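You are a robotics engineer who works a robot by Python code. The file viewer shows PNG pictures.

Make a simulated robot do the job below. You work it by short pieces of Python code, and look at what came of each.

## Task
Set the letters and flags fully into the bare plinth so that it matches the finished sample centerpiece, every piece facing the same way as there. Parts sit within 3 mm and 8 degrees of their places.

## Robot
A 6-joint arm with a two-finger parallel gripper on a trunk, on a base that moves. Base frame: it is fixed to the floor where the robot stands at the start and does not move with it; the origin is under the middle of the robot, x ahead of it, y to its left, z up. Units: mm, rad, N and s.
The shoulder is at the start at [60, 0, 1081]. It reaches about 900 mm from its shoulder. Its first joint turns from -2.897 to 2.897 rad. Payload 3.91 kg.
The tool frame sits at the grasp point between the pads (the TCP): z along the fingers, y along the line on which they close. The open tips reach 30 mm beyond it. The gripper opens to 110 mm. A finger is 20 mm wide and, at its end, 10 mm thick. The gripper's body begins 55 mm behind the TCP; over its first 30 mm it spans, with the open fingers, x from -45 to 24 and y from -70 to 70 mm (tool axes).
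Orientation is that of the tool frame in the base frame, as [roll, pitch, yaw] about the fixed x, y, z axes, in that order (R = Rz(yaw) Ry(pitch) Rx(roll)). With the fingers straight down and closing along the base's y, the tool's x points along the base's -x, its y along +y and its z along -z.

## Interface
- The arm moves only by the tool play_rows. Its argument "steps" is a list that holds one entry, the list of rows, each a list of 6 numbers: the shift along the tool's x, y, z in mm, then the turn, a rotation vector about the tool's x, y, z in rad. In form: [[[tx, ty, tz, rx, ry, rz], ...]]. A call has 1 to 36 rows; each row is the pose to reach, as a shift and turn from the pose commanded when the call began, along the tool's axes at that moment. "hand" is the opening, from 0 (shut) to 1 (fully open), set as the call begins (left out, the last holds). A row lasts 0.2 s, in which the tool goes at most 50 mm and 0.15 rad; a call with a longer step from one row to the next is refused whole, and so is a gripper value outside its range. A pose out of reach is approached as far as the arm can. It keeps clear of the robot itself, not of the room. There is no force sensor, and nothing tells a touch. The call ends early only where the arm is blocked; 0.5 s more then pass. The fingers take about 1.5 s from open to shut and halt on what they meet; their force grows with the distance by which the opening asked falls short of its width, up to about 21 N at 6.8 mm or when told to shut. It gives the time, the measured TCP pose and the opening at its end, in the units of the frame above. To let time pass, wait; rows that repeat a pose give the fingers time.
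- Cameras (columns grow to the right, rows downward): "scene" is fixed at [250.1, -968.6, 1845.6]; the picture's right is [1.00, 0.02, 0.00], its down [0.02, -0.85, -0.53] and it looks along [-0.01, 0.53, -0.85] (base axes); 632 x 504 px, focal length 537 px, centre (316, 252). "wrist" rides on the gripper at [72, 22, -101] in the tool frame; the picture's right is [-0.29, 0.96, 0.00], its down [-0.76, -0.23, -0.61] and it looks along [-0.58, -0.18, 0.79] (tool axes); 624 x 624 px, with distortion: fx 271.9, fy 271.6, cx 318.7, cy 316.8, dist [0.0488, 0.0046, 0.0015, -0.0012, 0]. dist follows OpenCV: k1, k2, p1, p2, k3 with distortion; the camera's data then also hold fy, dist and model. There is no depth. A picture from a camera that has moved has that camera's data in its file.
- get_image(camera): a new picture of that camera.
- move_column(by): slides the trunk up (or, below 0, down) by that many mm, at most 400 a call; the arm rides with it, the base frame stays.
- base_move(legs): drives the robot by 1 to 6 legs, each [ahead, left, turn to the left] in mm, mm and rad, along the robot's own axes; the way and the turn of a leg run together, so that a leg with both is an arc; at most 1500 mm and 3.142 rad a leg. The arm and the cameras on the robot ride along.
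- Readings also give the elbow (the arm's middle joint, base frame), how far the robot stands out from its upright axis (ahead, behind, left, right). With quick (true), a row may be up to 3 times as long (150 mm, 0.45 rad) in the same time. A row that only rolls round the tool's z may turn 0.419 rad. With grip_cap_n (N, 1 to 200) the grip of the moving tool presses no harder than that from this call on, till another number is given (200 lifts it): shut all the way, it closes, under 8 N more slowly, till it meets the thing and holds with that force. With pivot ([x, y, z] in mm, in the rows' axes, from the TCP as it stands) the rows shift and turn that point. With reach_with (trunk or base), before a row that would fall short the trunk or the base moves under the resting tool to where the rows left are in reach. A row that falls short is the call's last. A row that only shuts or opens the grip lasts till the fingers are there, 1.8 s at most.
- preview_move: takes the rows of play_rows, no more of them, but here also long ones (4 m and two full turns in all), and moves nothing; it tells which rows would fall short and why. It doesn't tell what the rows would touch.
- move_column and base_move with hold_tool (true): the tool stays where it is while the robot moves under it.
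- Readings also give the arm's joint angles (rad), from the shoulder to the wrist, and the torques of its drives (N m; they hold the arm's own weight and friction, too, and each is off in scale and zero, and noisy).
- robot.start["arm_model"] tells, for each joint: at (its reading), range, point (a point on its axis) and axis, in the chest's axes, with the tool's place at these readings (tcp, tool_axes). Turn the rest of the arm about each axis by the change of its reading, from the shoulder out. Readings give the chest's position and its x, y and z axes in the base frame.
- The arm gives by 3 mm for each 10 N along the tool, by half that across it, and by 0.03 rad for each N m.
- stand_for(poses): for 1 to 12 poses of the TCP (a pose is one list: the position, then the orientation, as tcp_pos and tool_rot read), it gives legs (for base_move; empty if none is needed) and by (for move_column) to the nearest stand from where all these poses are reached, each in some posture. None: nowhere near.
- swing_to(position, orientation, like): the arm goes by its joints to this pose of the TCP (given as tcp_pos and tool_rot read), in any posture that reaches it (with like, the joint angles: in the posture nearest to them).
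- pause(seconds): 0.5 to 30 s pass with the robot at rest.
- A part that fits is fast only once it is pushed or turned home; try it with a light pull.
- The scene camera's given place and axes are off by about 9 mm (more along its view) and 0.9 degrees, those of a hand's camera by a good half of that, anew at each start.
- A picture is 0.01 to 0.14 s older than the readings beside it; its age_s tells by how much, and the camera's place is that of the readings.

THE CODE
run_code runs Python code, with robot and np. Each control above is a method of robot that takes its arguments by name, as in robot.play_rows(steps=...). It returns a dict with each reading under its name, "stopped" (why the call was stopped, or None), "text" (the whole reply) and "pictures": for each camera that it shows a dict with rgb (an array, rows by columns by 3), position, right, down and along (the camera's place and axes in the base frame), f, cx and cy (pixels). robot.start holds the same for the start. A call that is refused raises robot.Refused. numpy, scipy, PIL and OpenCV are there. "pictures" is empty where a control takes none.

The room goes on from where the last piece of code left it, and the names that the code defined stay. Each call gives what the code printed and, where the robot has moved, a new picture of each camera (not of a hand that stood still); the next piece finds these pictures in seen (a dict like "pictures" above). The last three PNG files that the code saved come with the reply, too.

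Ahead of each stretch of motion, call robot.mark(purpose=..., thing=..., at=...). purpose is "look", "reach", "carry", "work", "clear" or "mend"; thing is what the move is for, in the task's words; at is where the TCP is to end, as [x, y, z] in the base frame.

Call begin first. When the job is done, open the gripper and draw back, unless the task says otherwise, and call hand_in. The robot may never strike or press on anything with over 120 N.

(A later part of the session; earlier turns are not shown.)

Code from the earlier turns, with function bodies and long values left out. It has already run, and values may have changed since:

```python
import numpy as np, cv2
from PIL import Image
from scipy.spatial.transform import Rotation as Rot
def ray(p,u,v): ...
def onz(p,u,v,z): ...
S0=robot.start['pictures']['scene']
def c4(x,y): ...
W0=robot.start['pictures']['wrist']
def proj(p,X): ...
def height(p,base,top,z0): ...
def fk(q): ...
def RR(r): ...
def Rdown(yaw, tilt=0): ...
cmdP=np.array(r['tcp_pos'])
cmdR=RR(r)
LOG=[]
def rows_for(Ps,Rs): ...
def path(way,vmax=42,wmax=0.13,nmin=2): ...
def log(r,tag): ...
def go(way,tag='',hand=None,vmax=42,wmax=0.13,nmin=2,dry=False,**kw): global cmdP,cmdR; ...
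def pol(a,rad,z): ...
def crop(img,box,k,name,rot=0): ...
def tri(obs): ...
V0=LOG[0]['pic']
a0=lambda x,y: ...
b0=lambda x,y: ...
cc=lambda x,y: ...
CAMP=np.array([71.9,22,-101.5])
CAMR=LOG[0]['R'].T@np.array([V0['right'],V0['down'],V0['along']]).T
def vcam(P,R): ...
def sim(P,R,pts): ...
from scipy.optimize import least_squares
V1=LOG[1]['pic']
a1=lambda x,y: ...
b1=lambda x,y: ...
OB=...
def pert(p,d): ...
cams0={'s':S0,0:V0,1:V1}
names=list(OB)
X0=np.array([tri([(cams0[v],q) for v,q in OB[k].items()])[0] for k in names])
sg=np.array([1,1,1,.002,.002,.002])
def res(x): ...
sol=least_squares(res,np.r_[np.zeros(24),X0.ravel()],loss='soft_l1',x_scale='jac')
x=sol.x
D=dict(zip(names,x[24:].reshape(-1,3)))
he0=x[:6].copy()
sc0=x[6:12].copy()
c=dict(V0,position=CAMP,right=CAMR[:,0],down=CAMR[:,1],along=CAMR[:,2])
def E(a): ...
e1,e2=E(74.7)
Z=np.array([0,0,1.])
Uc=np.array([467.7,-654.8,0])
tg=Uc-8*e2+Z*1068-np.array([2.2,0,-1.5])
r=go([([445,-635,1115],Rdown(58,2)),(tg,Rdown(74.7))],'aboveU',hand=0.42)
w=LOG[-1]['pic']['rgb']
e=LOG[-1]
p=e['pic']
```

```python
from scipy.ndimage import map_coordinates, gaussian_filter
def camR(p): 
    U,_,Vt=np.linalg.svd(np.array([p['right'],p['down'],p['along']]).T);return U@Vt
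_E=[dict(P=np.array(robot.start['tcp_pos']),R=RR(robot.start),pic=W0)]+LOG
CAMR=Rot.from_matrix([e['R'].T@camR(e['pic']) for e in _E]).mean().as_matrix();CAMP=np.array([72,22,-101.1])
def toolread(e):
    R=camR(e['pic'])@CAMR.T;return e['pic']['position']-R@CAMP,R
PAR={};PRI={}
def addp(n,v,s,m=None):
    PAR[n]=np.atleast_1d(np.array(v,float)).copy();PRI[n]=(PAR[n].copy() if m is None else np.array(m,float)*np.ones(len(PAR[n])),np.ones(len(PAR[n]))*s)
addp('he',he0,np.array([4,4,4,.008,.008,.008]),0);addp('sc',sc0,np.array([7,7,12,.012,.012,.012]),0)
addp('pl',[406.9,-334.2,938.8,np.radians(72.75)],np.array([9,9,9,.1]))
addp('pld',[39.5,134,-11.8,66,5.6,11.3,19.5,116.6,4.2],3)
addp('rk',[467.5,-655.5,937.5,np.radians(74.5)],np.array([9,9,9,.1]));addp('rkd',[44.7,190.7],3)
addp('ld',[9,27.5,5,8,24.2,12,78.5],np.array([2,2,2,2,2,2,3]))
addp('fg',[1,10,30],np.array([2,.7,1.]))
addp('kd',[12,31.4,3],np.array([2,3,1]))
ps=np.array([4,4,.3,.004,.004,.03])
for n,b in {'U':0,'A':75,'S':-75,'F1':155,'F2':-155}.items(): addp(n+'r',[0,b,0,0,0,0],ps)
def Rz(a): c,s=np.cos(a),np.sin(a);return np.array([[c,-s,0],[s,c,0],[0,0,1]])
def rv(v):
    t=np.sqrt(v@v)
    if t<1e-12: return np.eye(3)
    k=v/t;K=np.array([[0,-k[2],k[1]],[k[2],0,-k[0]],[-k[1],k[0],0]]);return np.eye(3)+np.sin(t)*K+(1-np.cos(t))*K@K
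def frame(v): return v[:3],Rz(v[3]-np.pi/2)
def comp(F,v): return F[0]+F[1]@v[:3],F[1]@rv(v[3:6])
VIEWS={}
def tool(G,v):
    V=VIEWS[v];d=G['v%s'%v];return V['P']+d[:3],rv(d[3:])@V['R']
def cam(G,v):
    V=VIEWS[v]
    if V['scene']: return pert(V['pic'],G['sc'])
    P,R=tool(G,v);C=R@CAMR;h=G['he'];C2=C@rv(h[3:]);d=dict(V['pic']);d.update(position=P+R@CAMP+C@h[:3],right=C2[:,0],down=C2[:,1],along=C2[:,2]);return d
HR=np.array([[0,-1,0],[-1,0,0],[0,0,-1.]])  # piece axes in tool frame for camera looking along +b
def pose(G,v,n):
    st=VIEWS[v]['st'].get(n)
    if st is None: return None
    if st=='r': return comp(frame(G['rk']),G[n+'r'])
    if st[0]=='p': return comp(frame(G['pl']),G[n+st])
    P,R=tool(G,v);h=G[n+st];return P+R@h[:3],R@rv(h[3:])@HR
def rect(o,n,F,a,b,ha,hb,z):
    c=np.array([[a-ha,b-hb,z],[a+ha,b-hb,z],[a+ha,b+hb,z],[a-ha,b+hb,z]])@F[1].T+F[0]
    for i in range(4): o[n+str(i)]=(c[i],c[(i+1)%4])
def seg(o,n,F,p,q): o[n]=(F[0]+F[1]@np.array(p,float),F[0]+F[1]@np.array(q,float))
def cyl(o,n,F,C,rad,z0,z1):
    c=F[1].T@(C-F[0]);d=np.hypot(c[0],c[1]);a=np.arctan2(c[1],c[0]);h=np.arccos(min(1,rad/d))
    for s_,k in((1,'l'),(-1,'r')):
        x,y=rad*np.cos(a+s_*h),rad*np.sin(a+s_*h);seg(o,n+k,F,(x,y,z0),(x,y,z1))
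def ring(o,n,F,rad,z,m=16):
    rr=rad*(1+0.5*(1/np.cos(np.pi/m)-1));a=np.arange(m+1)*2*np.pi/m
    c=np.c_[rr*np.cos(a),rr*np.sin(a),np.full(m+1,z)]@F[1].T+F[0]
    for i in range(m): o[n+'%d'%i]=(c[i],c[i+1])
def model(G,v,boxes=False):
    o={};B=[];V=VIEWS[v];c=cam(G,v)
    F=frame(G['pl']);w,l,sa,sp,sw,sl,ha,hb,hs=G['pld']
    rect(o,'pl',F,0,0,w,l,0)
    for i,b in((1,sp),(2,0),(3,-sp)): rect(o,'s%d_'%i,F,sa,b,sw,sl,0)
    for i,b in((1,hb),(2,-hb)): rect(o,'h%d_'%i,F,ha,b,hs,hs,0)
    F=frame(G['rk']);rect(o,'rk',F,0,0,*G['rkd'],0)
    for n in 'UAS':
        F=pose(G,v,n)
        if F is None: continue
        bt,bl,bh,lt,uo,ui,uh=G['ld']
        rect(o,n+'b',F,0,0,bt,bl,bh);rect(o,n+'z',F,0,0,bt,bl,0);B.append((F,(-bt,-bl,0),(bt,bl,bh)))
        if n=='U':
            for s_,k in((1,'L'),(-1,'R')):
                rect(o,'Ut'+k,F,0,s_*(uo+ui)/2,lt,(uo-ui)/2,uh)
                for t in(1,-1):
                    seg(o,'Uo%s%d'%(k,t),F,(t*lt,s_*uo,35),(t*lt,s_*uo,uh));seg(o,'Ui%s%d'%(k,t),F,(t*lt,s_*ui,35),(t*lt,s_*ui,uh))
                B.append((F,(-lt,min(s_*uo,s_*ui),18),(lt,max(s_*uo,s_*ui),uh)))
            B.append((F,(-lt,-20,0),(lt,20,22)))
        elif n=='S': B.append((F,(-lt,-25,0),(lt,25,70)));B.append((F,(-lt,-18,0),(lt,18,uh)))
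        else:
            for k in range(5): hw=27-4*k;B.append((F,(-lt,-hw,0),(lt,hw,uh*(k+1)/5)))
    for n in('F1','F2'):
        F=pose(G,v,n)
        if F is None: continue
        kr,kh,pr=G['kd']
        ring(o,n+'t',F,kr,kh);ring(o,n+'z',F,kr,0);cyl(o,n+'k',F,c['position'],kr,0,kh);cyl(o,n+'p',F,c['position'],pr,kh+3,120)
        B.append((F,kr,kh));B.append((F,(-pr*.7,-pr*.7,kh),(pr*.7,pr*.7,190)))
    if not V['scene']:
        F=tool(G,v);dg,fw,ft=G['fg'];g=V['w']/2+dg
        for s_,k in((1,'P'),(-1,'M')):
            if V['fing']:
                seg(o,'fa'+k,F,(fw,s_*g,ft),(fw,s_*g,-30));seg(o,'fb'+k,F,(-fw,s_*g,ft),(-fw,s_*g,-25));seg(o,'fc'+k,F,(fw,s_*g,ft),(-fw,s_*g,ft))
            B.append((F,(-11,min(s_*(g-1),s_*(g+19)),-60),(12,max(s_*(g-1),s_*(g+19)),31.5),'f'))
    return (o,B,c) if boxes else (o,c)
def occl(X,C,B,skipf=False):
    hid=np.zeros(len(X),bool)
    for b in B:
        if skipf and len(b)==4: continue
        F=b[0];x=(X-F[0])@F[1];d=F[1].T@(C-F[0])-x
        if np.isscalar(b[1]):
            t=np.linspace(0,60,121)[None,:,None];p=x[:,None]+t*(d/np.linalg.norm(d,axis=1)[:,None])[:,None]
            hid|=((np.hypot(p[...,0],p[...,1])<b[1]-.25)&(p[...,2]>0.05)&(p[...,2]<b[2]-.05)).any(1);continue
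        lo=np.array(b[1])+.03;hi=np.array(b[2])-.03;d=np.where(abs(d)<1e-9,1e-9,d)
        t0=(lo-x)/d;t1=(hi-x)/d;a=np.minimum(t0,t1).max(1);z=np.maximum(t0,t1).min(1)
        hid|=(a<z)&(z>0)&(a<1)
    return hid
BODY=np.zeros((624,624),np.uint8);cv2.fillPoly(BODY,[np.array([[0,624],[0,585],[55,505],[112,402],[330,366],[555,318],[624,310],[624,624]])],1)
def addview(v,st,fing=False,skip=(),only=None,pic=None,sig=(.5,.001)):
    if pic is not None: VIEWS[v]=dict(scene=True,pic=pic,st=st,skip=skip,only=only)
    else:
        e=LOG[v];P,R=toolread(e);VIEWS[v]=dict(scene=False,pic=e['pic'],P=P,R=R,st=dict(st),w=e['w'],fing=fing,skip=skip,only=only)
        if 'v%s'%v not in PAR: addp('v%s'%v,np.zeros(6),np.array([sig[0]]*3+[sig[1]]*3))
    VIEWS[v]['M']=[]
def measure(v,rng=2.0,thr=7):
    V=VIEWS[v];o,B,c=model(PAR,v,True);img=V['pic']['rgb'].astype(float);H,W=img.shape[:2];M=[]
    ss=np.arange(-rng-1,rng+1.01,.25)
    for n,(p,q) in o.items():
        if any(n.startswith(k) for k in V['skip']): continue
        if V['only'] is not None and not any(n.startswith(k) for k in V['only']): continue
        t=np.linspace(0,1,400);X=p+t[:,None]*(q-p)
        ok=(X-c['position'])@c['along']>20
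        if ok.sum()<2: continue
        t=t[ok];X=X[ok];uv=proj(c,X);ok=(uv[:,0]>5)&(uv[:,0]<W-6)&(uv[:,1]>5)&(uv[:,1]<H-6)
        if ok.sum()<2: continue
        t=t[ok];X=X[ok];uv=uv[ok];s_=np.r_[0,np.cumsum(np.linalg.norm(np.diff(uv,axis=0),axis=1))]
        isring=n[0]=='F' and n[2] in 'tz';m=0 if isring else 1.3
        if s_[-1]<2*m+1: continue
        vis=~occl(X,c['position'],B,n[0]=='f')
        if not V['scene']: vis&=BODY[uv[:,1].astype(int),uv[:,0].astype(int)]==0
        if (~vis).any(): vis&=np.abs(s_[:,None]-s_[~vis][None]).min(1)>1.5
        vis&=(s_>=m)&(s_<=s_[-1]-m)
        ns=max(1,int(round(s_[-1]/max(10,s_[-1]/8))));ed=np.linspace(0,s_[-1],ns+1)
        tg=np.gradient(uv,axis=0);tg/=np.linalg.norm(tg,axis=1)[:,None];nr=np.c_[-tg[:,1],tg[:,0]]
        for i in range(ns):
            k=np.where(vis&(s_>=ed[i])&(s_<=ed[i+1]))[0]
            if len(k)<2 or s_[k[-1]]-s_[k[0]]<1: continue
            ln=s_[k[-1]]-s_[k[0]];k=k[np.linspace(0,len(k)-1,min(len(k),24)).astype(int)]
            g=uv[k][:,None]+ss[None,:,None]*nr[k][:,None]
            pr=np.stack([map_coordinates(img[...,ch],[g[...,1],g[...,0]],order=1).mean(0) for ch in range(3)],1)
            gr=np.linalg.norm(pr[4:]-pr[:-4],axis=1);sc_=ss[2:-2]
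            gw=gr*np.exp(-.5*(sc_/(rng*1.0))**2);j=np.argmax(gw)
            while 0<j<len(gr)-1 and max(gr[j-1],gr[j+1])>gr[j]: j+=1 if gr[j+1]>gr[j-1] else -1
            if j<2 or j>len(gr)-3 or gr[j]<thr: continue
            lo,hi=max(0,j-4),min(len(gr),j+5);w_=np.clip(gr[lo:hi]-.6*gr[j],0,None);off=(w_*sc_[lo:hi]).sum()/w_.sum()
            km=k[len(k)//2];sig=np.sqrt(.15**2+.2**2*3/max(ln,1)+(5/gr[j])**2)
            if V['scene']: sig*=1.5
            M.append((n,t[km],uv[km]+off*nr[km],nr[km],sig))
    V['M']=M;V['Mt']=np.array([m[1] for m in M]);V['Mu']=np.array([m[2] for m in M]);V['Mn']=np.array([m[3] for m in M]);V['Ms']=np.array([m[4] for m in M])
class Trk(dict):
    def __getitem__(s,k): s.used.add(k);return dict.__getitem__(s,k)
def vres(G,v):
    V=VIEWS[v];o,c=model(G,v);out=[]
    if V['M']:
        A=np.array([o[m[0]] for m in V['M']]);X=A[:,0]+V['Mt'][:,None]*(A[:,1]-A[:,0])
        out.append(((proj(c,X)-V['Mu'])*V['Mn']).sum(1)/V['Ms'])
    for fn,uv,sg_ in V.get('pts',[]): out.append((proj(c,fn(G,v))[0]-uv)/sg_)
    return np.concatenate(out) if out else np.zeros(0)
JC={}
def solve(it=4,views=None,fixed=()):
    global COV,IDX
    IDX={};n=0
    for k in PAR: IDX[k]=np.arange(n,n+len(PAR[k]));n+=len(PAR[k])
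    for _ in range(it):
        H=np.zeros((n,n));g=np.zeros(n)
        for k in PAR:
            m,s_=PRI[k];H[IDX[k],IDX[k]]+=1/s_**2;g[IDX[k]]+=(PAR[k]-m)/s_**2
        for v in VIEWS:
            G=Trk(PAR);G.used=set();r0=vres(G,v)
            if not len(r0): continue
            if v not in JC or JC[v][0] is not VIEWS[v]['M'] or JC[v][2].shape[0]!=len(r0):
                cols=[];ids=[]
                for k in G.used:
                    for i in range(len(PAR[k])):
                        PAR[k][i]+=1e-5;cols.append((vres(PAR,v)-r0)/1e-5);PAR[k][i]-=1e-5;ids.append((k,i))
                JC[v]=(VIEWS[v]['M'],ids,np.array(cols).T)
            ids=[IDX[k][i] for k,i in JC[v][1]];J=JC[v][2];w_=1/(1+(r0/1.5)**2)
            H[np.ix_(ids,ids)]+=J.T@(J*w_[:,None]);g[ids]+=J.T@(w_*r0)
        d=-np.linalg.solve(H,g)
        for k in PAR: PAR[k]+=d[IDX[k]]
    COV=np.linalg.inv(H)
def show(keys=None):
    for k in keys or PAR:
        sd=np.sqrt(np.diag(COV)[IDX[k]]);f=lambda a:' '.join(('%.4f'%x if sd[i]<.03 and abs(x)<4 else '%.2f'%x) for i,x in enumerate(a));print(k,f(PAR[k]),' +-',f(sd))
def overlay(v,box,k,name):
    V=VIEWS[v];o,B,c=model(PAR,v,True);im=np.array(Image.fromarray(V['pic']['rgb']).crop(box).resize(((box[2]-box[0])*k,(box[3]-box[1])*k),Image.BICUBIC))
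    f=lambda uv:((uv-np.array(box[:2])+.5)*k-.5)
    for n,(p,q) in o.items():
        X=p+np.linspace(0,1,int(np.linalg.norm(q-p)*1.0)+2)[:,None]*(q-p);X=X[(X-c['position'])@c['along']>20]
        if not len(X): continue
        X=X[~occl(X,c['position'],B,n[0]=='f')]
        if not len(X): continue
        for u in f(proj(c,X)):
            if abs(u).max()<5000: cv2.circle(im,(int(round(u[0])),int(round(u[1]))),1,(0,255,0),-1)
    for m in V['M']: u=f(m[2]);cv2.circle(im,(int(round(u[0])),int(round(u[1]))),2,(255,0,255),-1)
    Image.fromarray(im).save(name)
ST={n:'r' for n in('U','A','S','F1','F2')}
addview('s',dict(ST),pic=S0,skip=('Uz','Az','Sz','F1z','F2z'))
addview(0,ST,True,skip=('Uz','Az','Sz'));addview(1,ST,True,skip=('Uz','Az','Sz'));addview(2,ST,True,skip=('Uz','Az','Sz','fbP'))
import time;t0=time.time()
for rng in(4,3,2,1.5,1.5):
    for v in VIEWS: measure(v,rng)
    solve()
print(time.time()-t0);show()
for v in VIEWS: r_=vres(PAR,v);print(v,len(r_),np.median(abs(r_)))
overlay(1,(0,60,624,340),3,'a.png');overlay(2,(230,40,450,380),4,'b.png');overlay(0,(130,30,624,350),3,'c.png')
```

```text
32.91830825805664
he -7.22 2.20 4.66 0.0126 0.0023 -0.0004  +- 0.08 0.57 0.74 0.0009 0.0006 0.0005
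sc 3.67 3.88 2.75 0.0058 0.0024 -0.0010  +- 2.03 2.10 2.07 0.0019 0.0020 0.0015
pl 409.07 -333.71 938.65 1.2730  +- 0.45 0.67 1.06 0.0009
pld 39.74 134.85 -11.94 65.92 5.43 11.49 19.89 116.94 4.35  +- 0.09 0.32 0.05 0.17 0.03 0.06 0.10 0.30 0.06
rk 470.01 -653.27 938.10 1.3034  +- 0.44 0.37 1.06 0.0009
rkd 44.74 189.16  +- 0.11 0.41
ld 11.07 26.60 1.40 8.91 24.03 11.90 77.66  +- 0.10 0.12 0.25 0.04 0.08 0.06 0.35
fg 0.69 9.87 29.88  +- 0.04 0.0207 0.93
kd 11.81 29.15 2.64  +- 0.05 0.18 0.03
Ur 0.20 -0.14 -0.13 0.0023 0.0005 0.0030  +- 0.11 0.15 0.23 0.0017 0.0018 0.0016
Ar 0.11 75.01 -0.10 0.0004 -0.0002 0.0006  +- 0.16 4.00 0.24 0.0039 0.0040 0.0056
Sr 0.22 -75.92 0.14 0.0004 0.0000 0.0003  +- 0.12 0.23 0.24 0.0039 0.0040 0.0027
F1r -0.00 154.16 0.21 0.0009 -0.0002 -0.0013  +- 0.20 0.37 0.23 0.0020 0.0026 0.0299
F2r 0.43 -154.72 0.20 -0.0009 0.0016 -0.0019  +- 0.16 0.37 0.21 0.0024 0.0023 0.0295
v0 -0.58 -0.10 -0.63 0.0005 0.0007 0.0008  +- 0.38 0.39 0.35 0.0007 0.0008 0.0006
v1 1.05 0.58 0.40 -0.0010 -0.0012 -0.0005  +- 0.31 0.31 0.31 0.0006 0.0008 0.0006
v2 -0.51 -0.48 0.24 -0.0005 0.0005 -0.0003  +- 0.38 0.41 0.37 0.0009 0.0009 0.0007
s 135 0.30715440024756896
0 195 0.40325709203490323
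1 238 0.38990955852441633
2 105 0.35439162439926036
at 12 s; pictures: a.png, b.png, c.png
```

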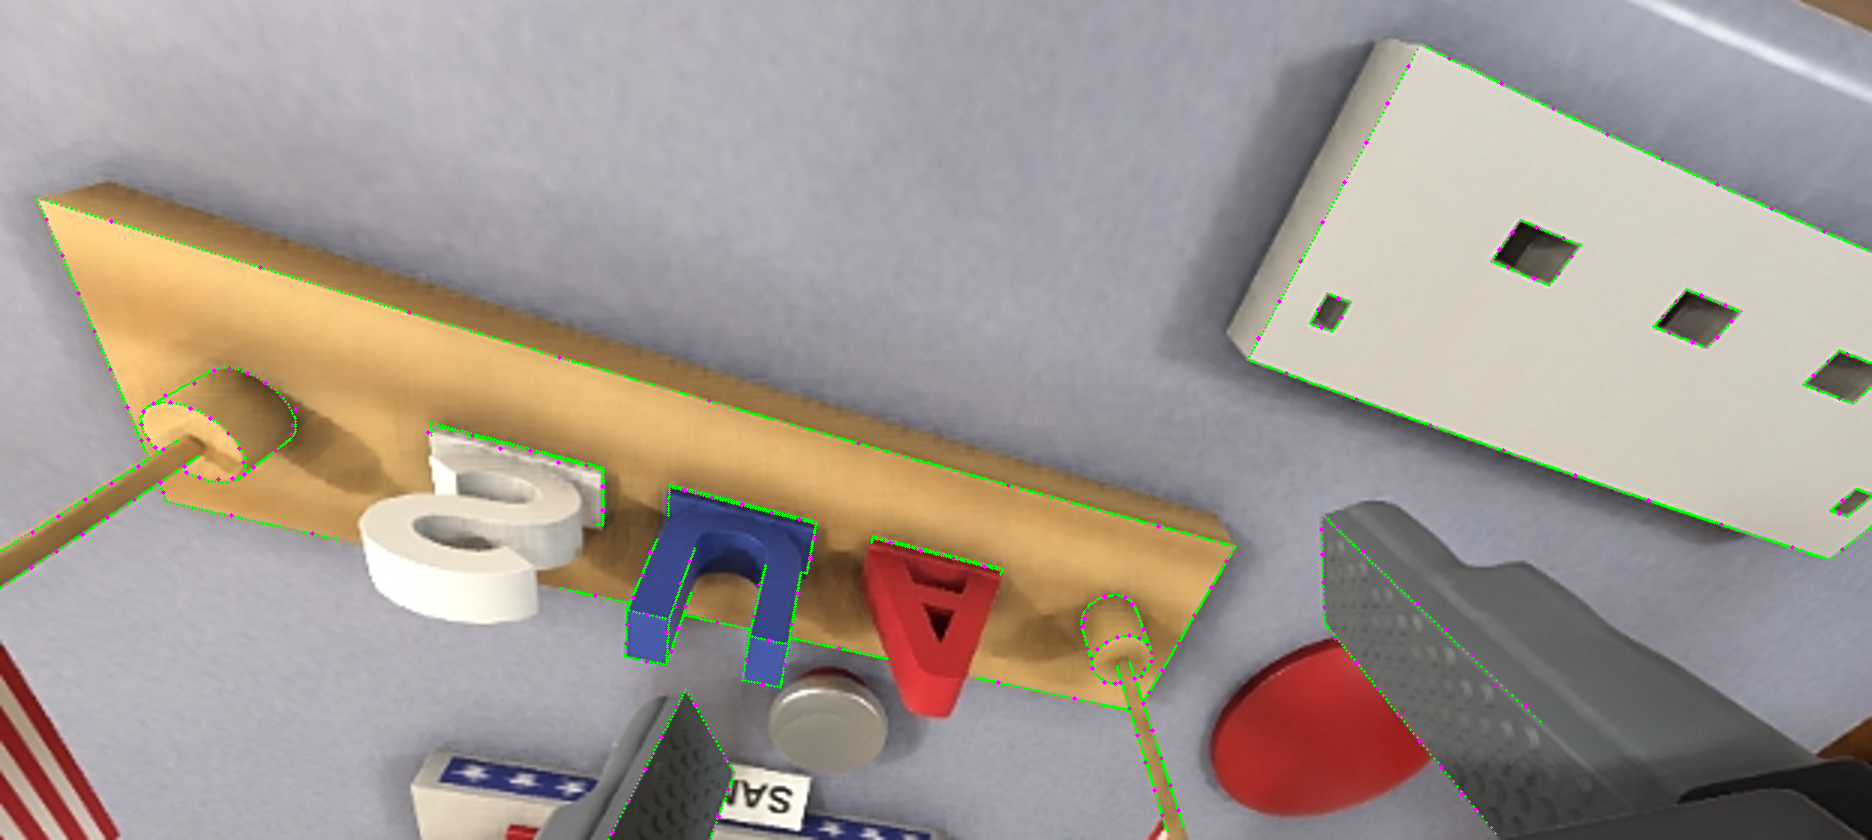

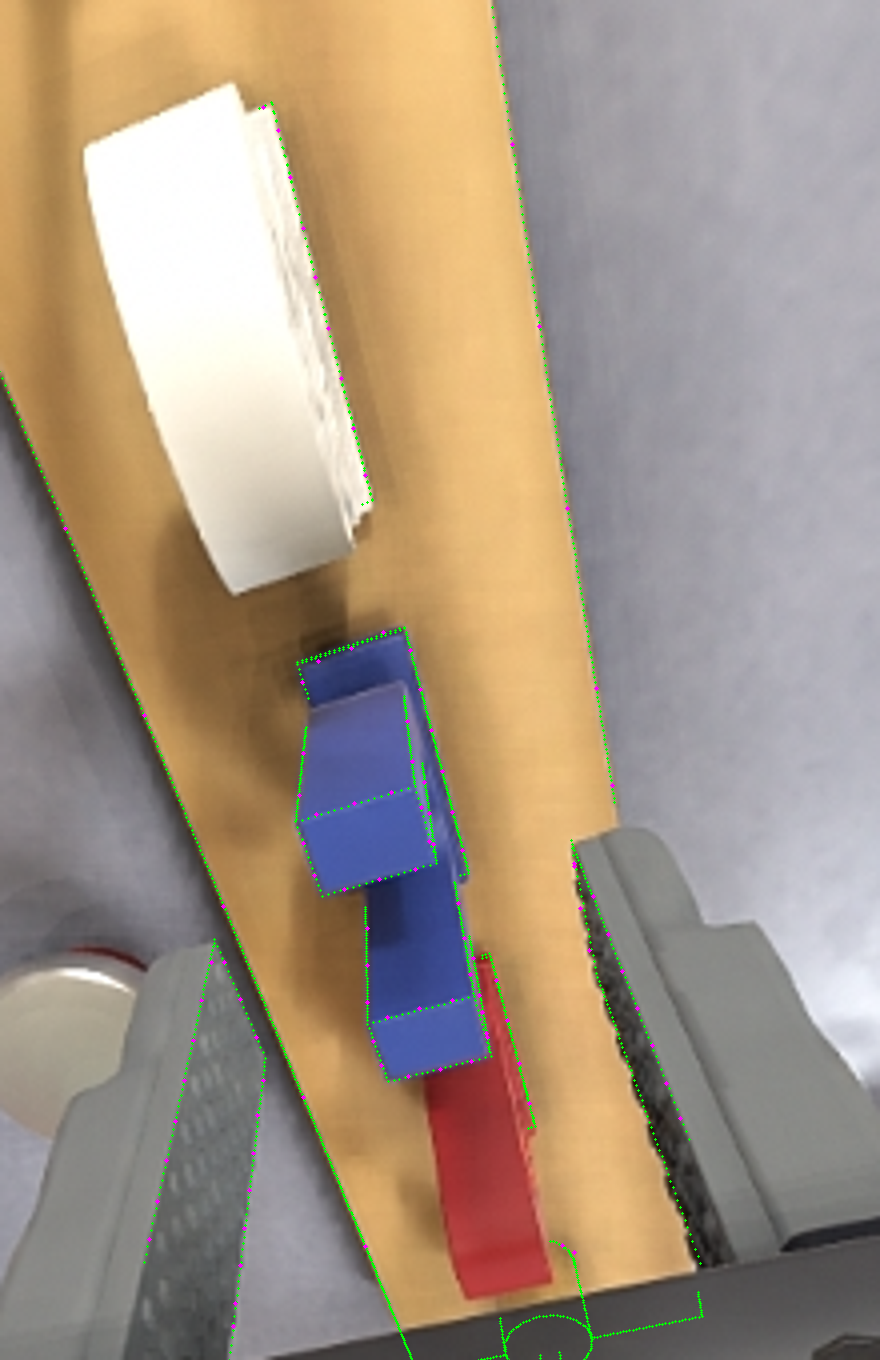

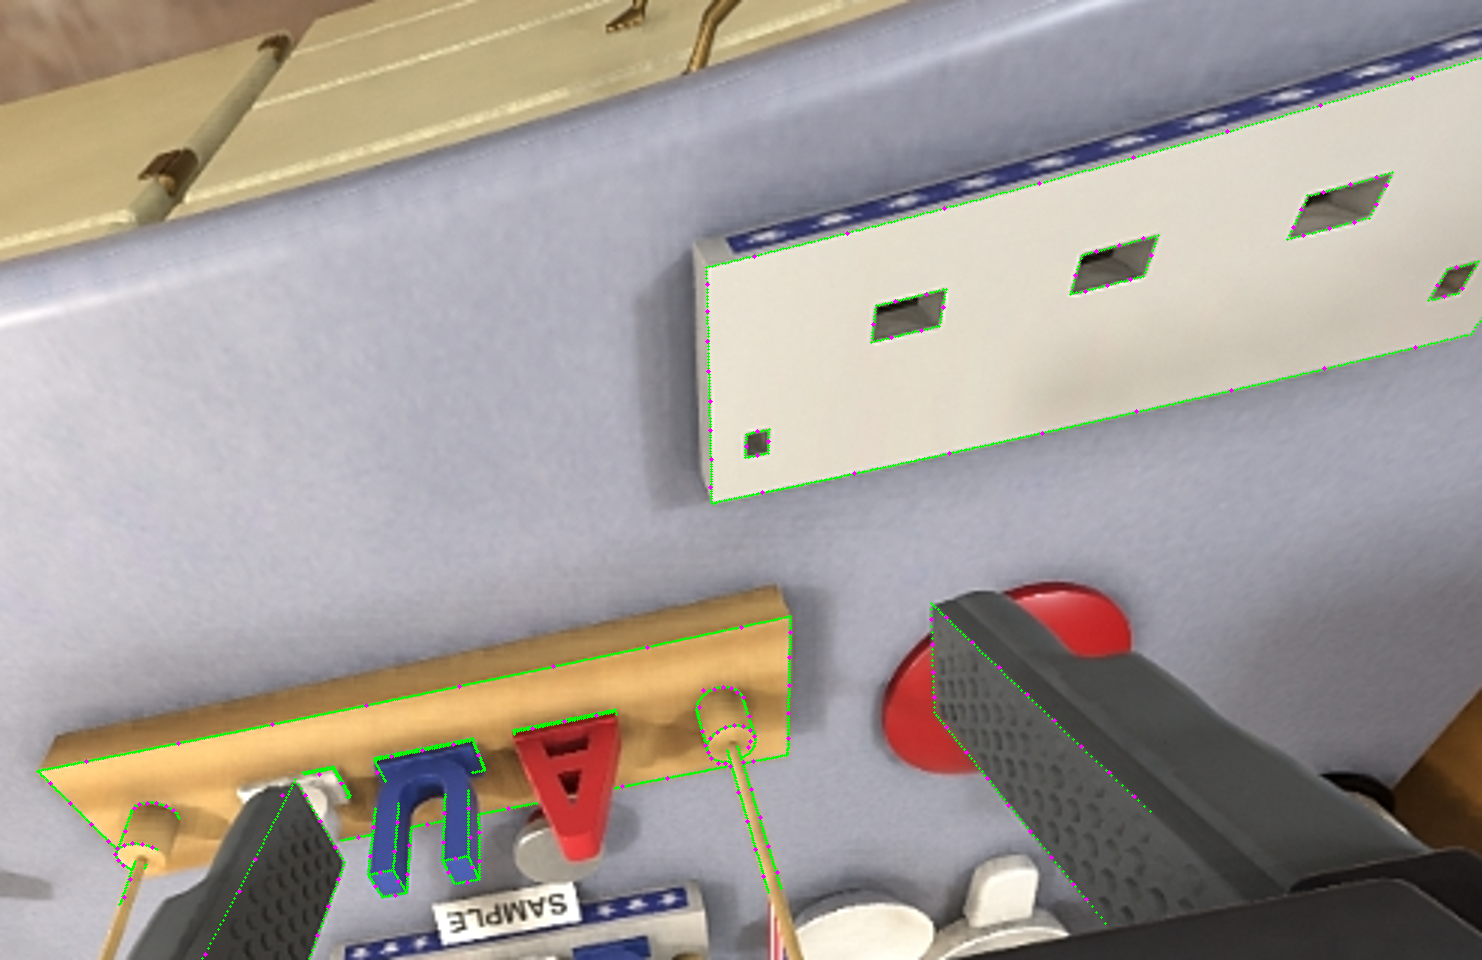

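```python
addp('ld',[11,27,4,9,24.05,11.95,77.8],np.array([.3,.3,.3,.2,.3,.3,1]))
def offs(v):
    P,R=tool(PAR,v);e=LOG[v];return P-e['cmdP'],Rot.from_matrix(R@e['cmdR'].T).as_rotvec()
for v in (0,1,2): print(v,offs(v)[0].round(2),(offs(v)[1]*1000).round(1))
def tocmd(P,R,v=None,o=None):
    o=o or offs(v);return P-o[0],rv(-o[1])@R
F=comp(frame(PAR['rk']),PAR['Ur']);ry=np.degrees(PAR['rk'][3]);e1,e2=E(ry)
Pg=F[0]-8*e2+Z*38.5;print(Pg,tool(PAR,2)[0])
o=(offs(2)[0],np.mean([offs(v)[1] for v in(0,1,2)],0))
robot.mark(purpose="reach",thing="letter U",at=[float(v) for v in Pg])
Pc,Rc=tocmd(Pg,Rdown(ry),o=o)
r=go([(Pc+Z*65,Rc),(Pc,Rc)],'atU',vmax=25)
def hold(n=1,tag='',**kw):
    r=robot.play_rows(steps=[[[0,0,0,0,0,0]]*n],**kw);log(r,tag);return r
r=hold(1,'gripU',hand=0.0)
```

```text
0 [ 3.01 -1.79 -2.93] [ 1.9 -0.8 -4.2]
1 [ 2.19 -0.51 -1.79] [5.4 0.4 2.6]
2 [ 1.24 -0.05 -1.84] [ 0.5  1.4 -3.6]
[ 468.05376257 -661.17305812  976.46934179] [ 464.63399376 -662.57099501 1067.66382803]
3 atU stopped None t 13.1 w 46.0
  tcp [ 466.9 -662.4  976.8] meas-cmd [ 0.1 -1.3 -1.5] rot [ 4.3  2.5 -4.6]
  fk-cmd [0.9 1.6 0.3] [ 4.8  1.7 -3.8] chest [-125.8 -451.3 1081.7] trunk [-521.0, 69.0]
  q [ 0.374  0.911  0.     1.014  0.002  1.218 -1.676] tau [ -0.58 -19.04  -0.05  -7.2   -0.08  -0.18  -0.02]
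4 gripU stopped None t 13.9 w 17.7
  tcp [ 467.9 -662.2  977.9] meas-cmd [ 1.1 -1.1 -0.4] rot [3.8 4.8 0.4]
  fk-cmd [1.  1.1 0.9] [3.  2.4 2.9] chest [-125.8 -451.3 1081.7] trunk [-521.0, 69.0]
  q [ 0.374  0.911  0.     1.012  0.     1.22  -1.682] tau [ -0.55 -18.58   0.    -7.29  -0.11  -0.14  -0.03]
at 14 s; pictures: scene, wrist
```

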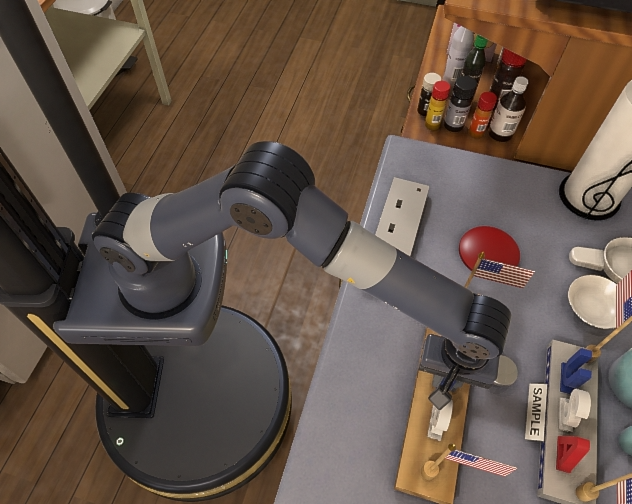

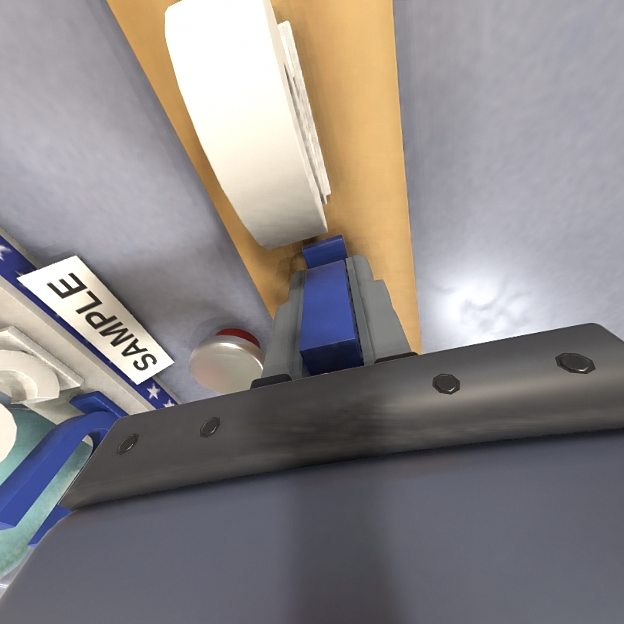

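```python
SK=('Uz','Az','Sz')
addview(3,ST,True,skip=SK+('fbP',));addview(4,ST,False,skip=SK)
def refit(vs,rngs=(3,1.5,1.5)):
    for rng in rngs:
        for v in vs: measure(v,rng)
        solve()
    for v in vs: r_=vres(PAR,v);print('view',v,len(r_),np.median(abs(r_)).round(2),'off',offs(v)[0].round(2),(offs(v)[1]*1000).round(1))
refit([0,1,2,3,4],(2,1.5))
show(['he','pl','rk','ld','Ur','v3','v4'])
def inhand(n,v):
    F=pose(PAR,v,n);P,R=tool(PAR,v);return np.r_[R.T@(F[0]-P),Rot.from_matrix(R.T@F[1]@HR.T).as_rotvec()]
h=inhand('U',4);print('in hand',h.round(4),inhand('U',3).round(4))
addp('Uh',h,np.array([.6,.6,.8,.01,.008,.01]))
def target(n,key,ab,dz,turn=0):
    F=frame(PAR['pl']);X=F[0]+F[1]@np.array([ab[0],ab[1],dz]);h=PAR[n+key]
    R=F[1]@Rz(turn)@(rv(h[3:])@HR).T;return X-R@h[:3],R
def slot(i): return (PAR['pld'][2],PAR['pld'][3]*(2-i))
Pt,Rt=target('U','h',slot(1),33);Pc,Rc=tocmd(Pt,Rt,o=(offs(3)[0],np.zeros(3)))
P0=cmdP.copy();R0=cmdR.copy();p1,p2=E(np.degrees(PAR['pl'][3]))
way=[(P0+Z*32,R0),(P0+Z*55-e1*25+e2*4,R0),(P0+Z*68-e1*115+e2*80,R0),(Pc-p2*150+Z*30,Rc),(Pc-p2*25+Z*14,Rc),(Pc,Rc)]
Ps,Q=path(way,36);print(Ps.round())
robot.mark(purpose="carry",thing="letter U",at=[float(v) for v in Pt-Z*33])
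r=go(way,'hoverU',vmax=36)
```

```text
view 0 196 0.41 off [ 2.91 -1.86 -2.84] [ 2.  -0.7 -4.7]
view 1 238 0.41 off [ 2.03 -0.63 -1.75] [5.6 0.6 2. ]
view 2 105 0.4 off [ 1.05 -0.19 -1.96] [ 0.6  2.  -3.4]
view 3 98 0.31 off [ 0.51 -0.82 -1.11] [ 3.4  3.7 -4.3]
view 4 40 0.3 off [ 0.68 -0.65 -0.23] [ 4.4  3.2 -0.2]
he -7.20 2.32 4.51 0.0128 0.0021 -0.0005  +- 0.06 0.55 0.72 0.0007 0.0005 0.0004
pl 408.95 -333.80 938.81 1.2724  +- 0.36 0.56 0.96 0.0008
rk 469.74 -653.47 938.15 1.3031  +- 0.28 0.27 0.93 0.0007
ld 11.09 26.80 3.82 8.92 24.01 11.91 77.78  +- 0.05 0.07 0.20 0.0263 0.06 0.05 0.27
Ur 0.12 -0.10 -0.13 0.0023 0.0020 0.0021  +- 0.06 0.13 0.23 0.0014 0.0010 0.0011
v3 -0.10 0.60 1.26 -0.0007 -0.0006 0.0002  +- 0.25 0.27 0.28 0.0009 0.0007 0.0006
v4 0.56 -0.27 -1.28 0.0004 -0.0005 0.0005  +- 0.26 0.27 0.28 0.0009 0.0007 0.0006
in hand [-8.45160e+00 -2.51200e-01  4.00553e+01  1.20000e-03 -1.40000e-03
 -3.00000e-04] [-8.70180e+00 -3.42300e-01  3.91668e+01  1.40000e-03 -2.50000e-03
 -4.40000e-03]
[[ 467. -661.  996.]
 [ 462. -659. 1020.]
 [ 435. -644. 1036.]
 [ 410. -619. 1042.]
 [ 388. -587. 1045.]
 [ 377. -553. 1046.]
 [ 374. -520. 1046.]
 [ 371. -484. 1045.]
 [ 370. -448. 1044.]
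 [ 370. -413. 1043.]
 [ 376. -379. 1040.]
 [ 389. -345. 1036.]
 [ 402. -312. 1030.]
 [ 410. -287. 1022.]
 [ 414. -274. 1013.]]
5 hoverU stopped None t 17.9 w 17.7
  tcp [ 416.  -273.8 1011.4] meas-cmd [ 2.2  0.6 -1.6] rot [-3.   2.3  0.4]
  fk-cmd [ 1.3  2.7 -1.6] [-1.7  0.9  4.7] chest [-126.1 -450.3 1080.9] trunk [-521.0, 69.0]
  q [-0.356  0.716  0.     1.255 -0.002  1.173 -0.92 ] tau [-2.900e-01 -1.636e+01 -9.000e-02 -6.960e+00  1.000e-02 -1.900e-01
 -8.000e-02]
at 18 s; pictures: scene, wrist
```

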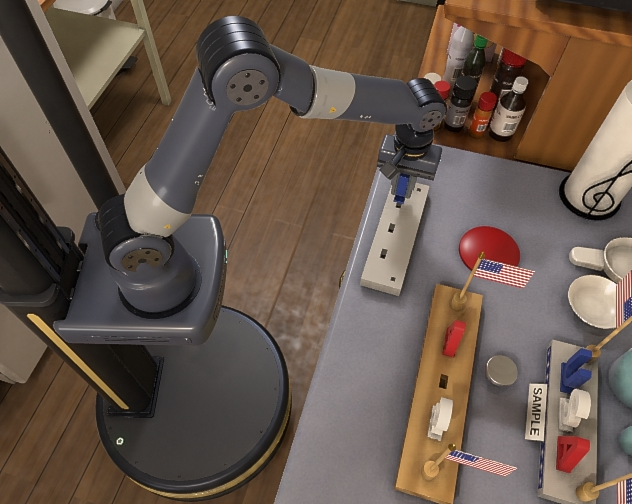

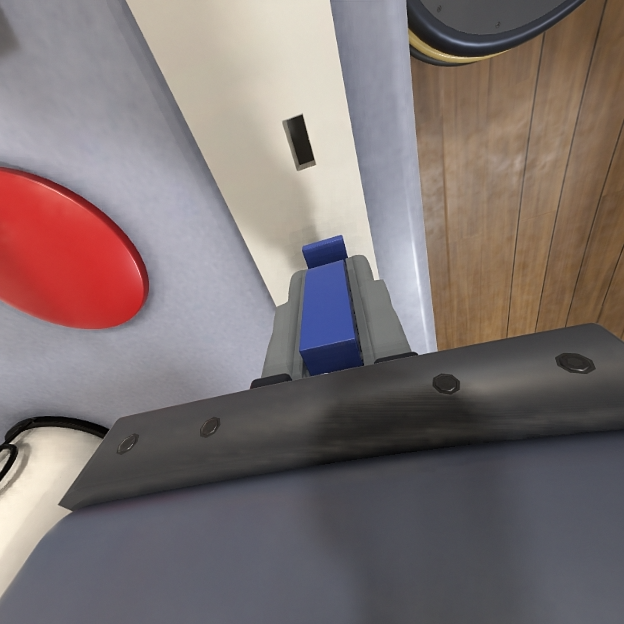

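```python
def reprior(v):
    e=LOG[v];V=VIEWS[v]
    PRI['v%s'%v]=(np.r_[(e['P']-V['P'])/2,Rot.from_matrix(e['R']@V['R'].T).as_rotvec()/2],np.array([.6,.6,.6,.0013,.0013,.0013]))
ST['U']='h';addview(5,ST,False,skip=('Az','Sz','Uz0','Uz2','Ub2'))
VIEWS[4]['st']['U']='h'
for v in VIEWS:
    if v!='s': reprior(v)
refit([4,5])
show(['he','pl','pld','Uh','v5'])
def rel(n,v,ab):
    F=pose(PAR,v,n);G=frame(PAR['pl']);p=G[1].T@(F[0]-G[0])-[ab[0],ab[1],0];R=G[1].T@F[1]
    print(n,'rel to hole (a,b,z)',p.round(2),'rot mrad',(Rot.from_matrix(R).as_rotvec()*1000).round(1),'peg tip ab',(p-20*R[:,2])[:2].round(2));return p,R
rel('U',5,slot(1))
overlay(5,(200,80,420,380),4,'a.png');crop(seen['scene']['rgb'],(370,140,450,240),10,'b.png')
```

```text
view 4 48 0.2 off [ 0.79 -0.84 -0.44] [3.9 4.  0.1]
view 5 59 0.26 off [ 1.5   0.91 -1.32] [-2.4  0.8  0.7]
he -7.19 2.44 4.31 0.0127 0.0020 -0.0005  +- 0.06 0.40 0.51 0.0008 0.0005 0.0004
pl 409.15 -333.64 938.42 1.2721  +- 0.33 0.44 0.72 0.0008
pld 39.80 134.96 -11.92 65.96 5.47 11.43 19.93 117.03 4.36  +- 0.06 0.22 0.04 0.13 0.0245 0.04 0.09 0.21 0.06
Uh -9.57 -0.26 40.09 -0.0011 -0.0037 -0.0008  +- 0.20 0.11 0.62 0.0009 0.0026 0.0041
v5 0.43 -0.54 1.18 -0.0009 0.0011 -0.0001  +- 0.34 0.44 0.33 0.0012 0.0013 0.0008
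U rel to hole (a,b,z) [ 0.26  2.7  33.12] rot mrad [-0.3  2.3  1.6] peg tip ab [0.21 2.69]
at 18 s; pictures: a.png, b.png
```

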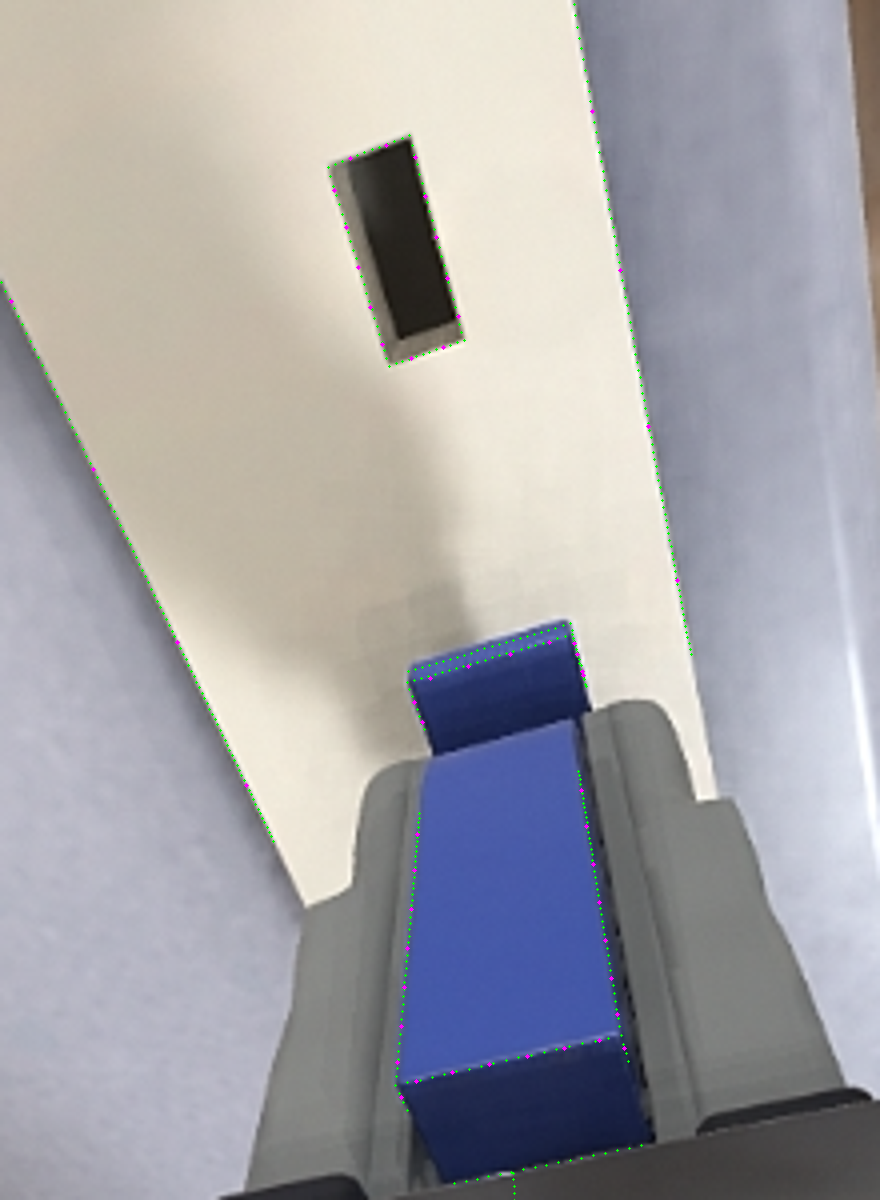

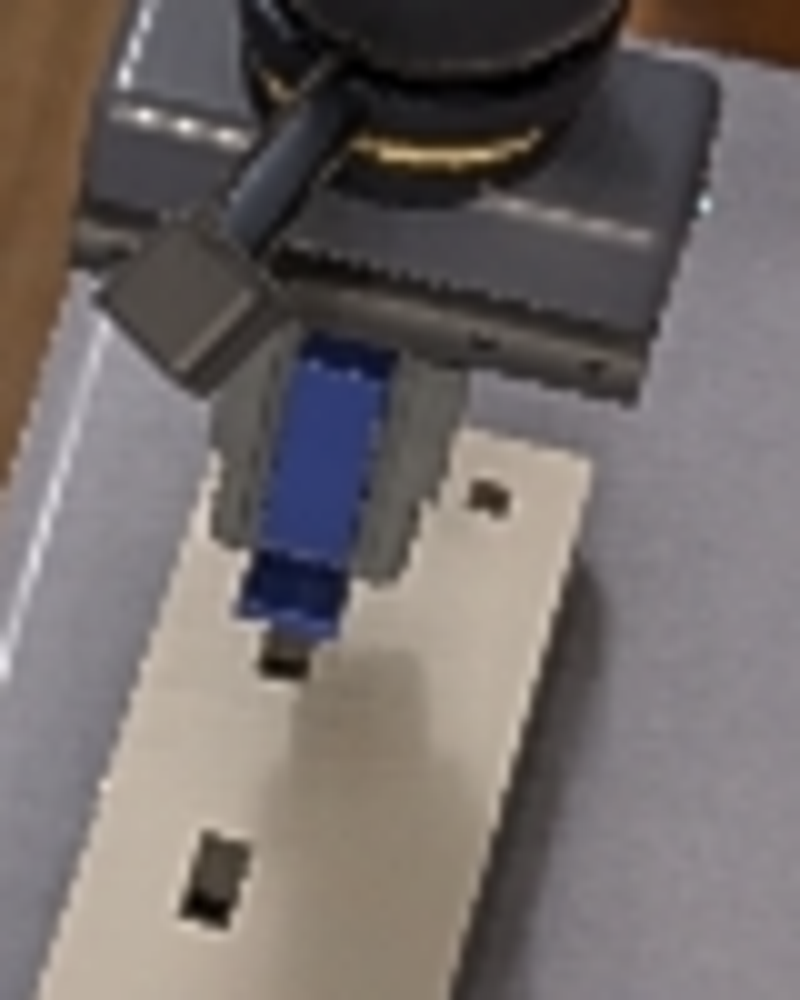

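```python
for v in (2,3,4,5): VIEWS[v]['skip']=('Az','Sz','Uz1','Uz2','Uz3','Ub2','fbP')
refit([2,3,4,5],(1.5,1.0))
show(['he','ld','Ur','Uh']);rel('U',5,slot(1))
c=cam(PAR,5);F=frame(PAR['pl'])
d=F[1].T@ray(c,200+397/4-.5,80+340/4-.5);o=F[1].T@(c['position']-F[0])
print('slot bottom by a-wall',o+d*((PAR['pld'][2]+5.47-o[0])/d[0]),'by b-wall',o+d*((11.43-o[1])/d[1]))
print('table', [ (onz(cam(PAR,1),*b1(146,755),z)-F[0])@F[1] for z in (905,910,915)])
overlay(3,(230,150,430,380),5,'a.png')
```

```text
view 2 104 0.44 off [ 1.15 -0.42 -2.05] [ 0.1  2.3 -3.4]
view 3 98 0.34 off [ 0.57 -1.11 -1.15] [ 4.2  2.8 -4.5]
view 4 48 0.2 off [ 0.79 -0.84 -0.44] [3.9 4.  0.1]
view 5 58 0.24 off [ 1.51  0.88 -1.32] [-2.5  0.8  0.7]
he -7.19 2.44 4.32 0.0126 0.0021 -0.0004  +- 0.06 0.40 0.51 0.0008 0.0005 0.0004
ld 11.11 26.78 4.10 8.95 24.06 11.93 77.84  +- 0.04 0.07 0.19 0.0261 0.06 0.05 0.25
Ur 0.15 -0.15 -0.14 0.0001 0.0015 0.0017  +- 0.06 0.13 0.23 0.0014 0.0011 0.0012
Uh -9.65 -0.23 40.09 -0.0015 -0.0054 -0.0006  +- 0.18 0.12 0.62 0.0010 0.0023 0.0040
U rel to hole (a,b,z) [ 0.24  2.76 33.13] rot mrad [1.4 2.7 1.4] peg tip ab [0.18 2.78]
slot bottom by a-wall [ -6.44918472  11.06468462 -21.19465535] by b-wall [ -6.12097354  11.43       -24.54117032]
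table [array([  40.551524  , -131.72209053,  -33.41489484]), array([  39.68772313, -133.86472498,  -28.41489484]), array([  38.82392225, -136.00735942,  -23.41489484])]
at 18 s; pictures: a.png
```

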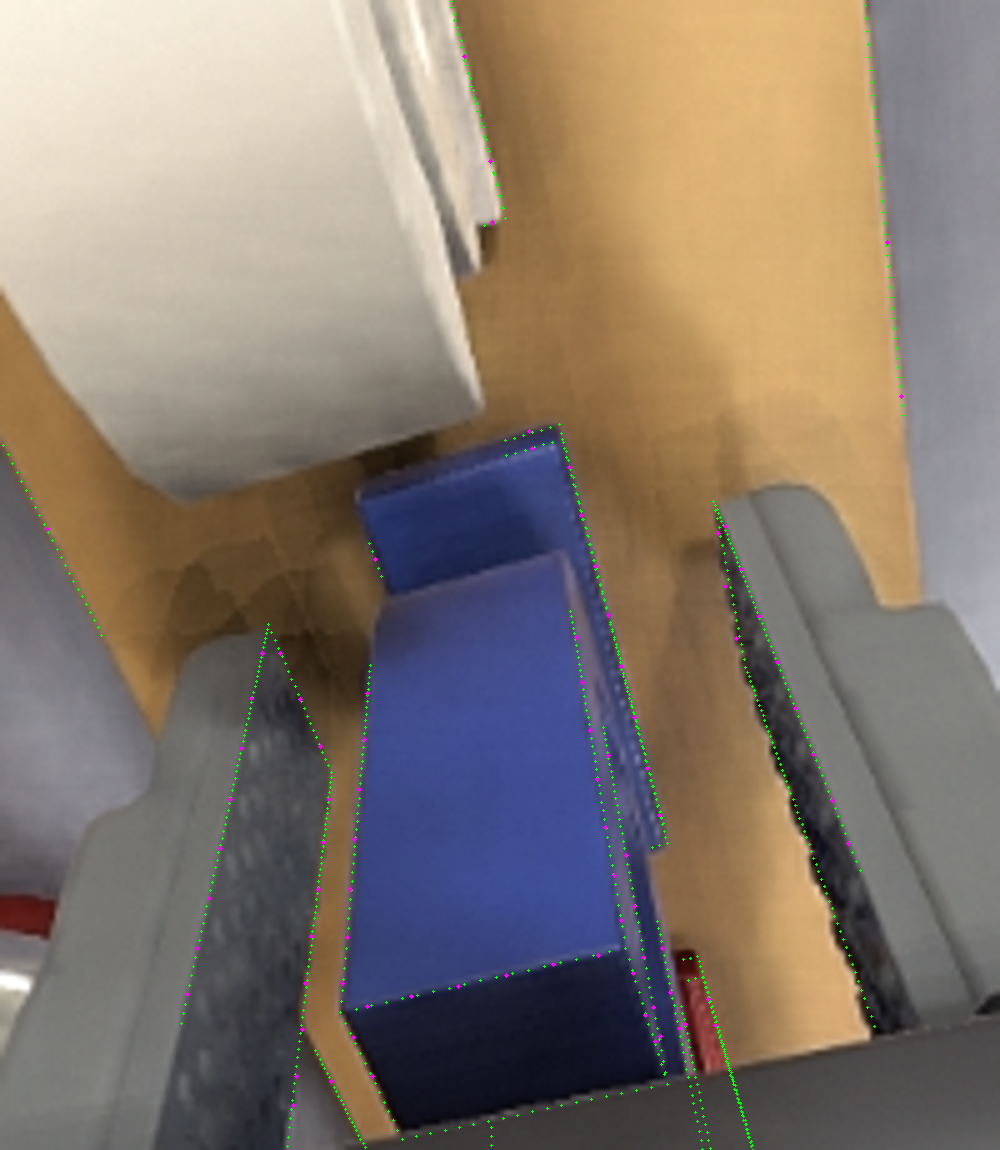

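```python
def corr(n,v,ab,dz,rot=True,turn=0,lever=10):
    # commanded pose that brings the held piece over the hole, from the view v
    F=pose(PAR,v,n);G=frame(PAR['pl']);e=LOG[v]
    dR=(G[1]@Rz(turn))@F[1].T if rot else np.eye(3)
    tip=F[0]-lever*F[1][:,2];want=G[0]+G[1]@np.array([ab[0],ab[1],dz-lever])
    P,R=tool(PAR,v);Pn=want+dR@(P-tip)
    return e['cmdP']+(Pn-P),dR@e['cmdR']
Pc,Rc=corr('U',5,slot(1),23,rot=False);print(Pc-cmdP)
r=go([(Pc,Rc)],'mouthU',nmin=2)
SKU=('Az','Sz','Uz1','Uz2','Uz3','Ub2','fbP')
addview(6,ST,False,skip=SKU);reprior(6);refit([6],(3,1.5,1.0));rel('U',6,slot(1))
```

```text
[ -1.01428643  -2.58628993 -10.13130874]
6 mouthU stopped None t 18.7 w 17.7
  tcp [ 416.5 -278.7 1000.9] meas-cmd [ 3.8 -1.7 -2. ] rot [-3.   2.3  0.4]
  fk-cmd [ 2.3  1.5 -0.3] [-1.4 -0.1  4.7] chest [-126.1 -450.3 1080.9] trunk [-521.0, 69.0]
  q [-0.349  0.724  0.     1.271 -0.002  1.148 -0.927] tau [ -0.45 -15.84  -0.11  -7.    -0.03  -0.16  -0.08]
view 6 57 0.24 off [ 2.74 -0.87 -0.6 ] [-2.7  2.  -0.1]
U rel to hole (a,b,z) [ 1.42 -1.16 23.81] rot mrad [0.8 4.  1.7] peg tip ab [ 1.33 -1.15]
at 19 s; pictures: scene, wrist
```

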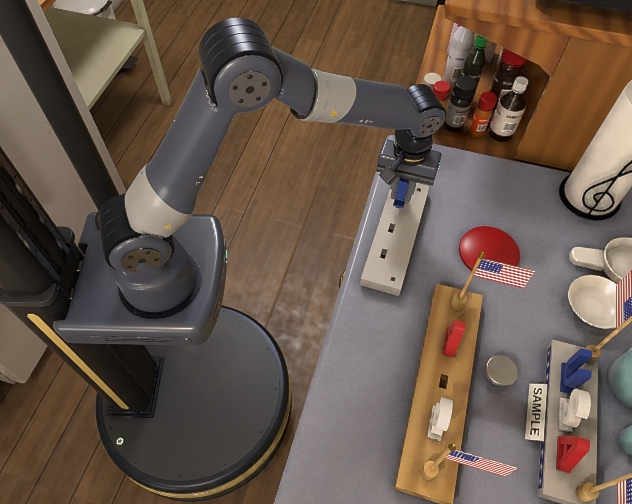

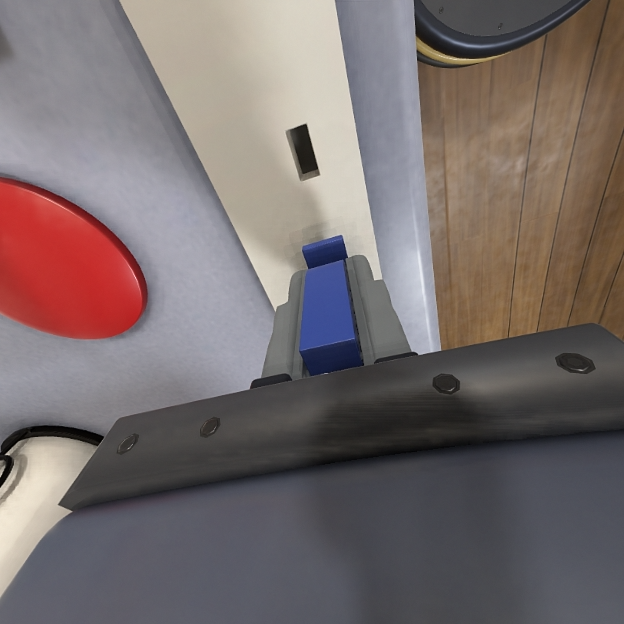

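```python
G=frame(PAR['pl'])
r=go([(cmdP+G[1]@np.array([-0.9,0.7,-3]),cmdR)],'mouthU2',nmin=2)
addview(7,ST,False,skip=SKU);reprior(7);refit([7],(3,1.5,1.0));rel('U',7,slot(1))
```

```text
7 mouthU2 stopped None t 19.6 w 17.7
  tcp [ 415.  -276.4  999.2] meas-cmd [ 2.9 -0.3 -0.7] rot [-3.   2.3  0.4]
  fk-cmd [ 1.6  1.1 -0.7] [-1.4 -0.1  2.7] chest [-126.1 -450.3 1080.9] trunk [-521.0, 69.0]
  q [-0.351  0.726  0.     1.279 -0.002  1.138 -0.923] tau [ -0.39 -15.94   0.    -7.15  -0.06  -0.22  -0.06]
view 7 57 0.2 off [ 1.88 -0.5  -1.05] [-3.7  1.6  0.5]
U rel to hole (a,b,z) [-0.51 -0.57 20.44] rot mrad [-0.3  3.5  2.5] peg tip ab [-0.58 -0.58]
at 20 s; pictures: scene, wrist
```

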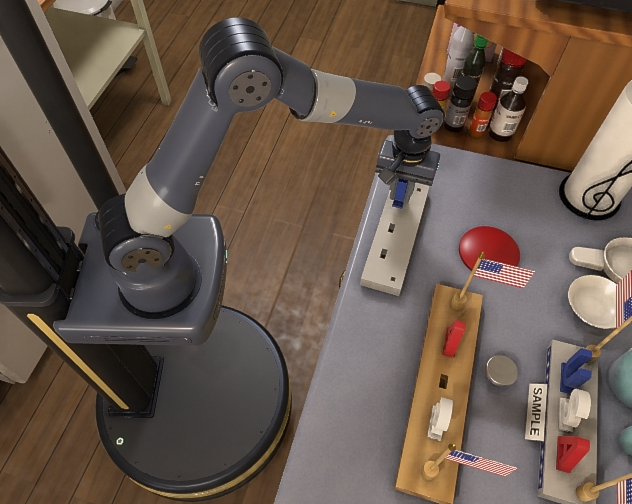

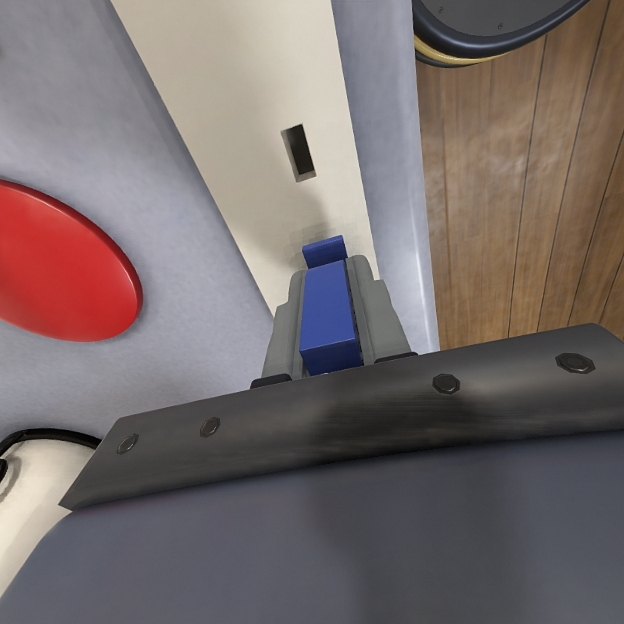

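```python
r=go([(cmdP+G[1]@np.array([0.2,0.4,-8]),cmdR)],'inU',nmin=3)
addview(8,ST,False,skip=SKU);reprior(8);refit([8],(4,1.5,1.0));rel('U',8,slot(1))
overlay(8,(200,80,420,380),4,'a.png')
```

```text
8 inU stopped None t 20.4 w 17.7
  tcp [ 414.  -277.8  991.9] meas-cmd [ 1.6 -2.   0. ] rot [ 1.8 -2.5  1.4]
  fk-cmd [2.1 1.5 1.8] [ 2.7 -6.   3.9] chest [-126.1 -450.1 1081. ] trunk [-521.0, 69.0]
  q [-0.351  0.733  0.     1.286  0.     1.117 -0.925] tau [ 2.000e-02 -1.505e+01  1.000e-02 -5.310e+00 -3.700e-01  2.600e-01
 -1.100e-01]
view 8 59 0.2 off [ 1.91 -0.76  0.66] [ 1.6 -2.8  0.7]
U rel to hole (a,b,z) [ 1.000e-02 -9.000e-02  1.424e+01] rot mrad [5.8 0.9 2.8] peg tip ab [-0.01  0.03]
at 20 s; pictures: scene, wrist, a.png
```

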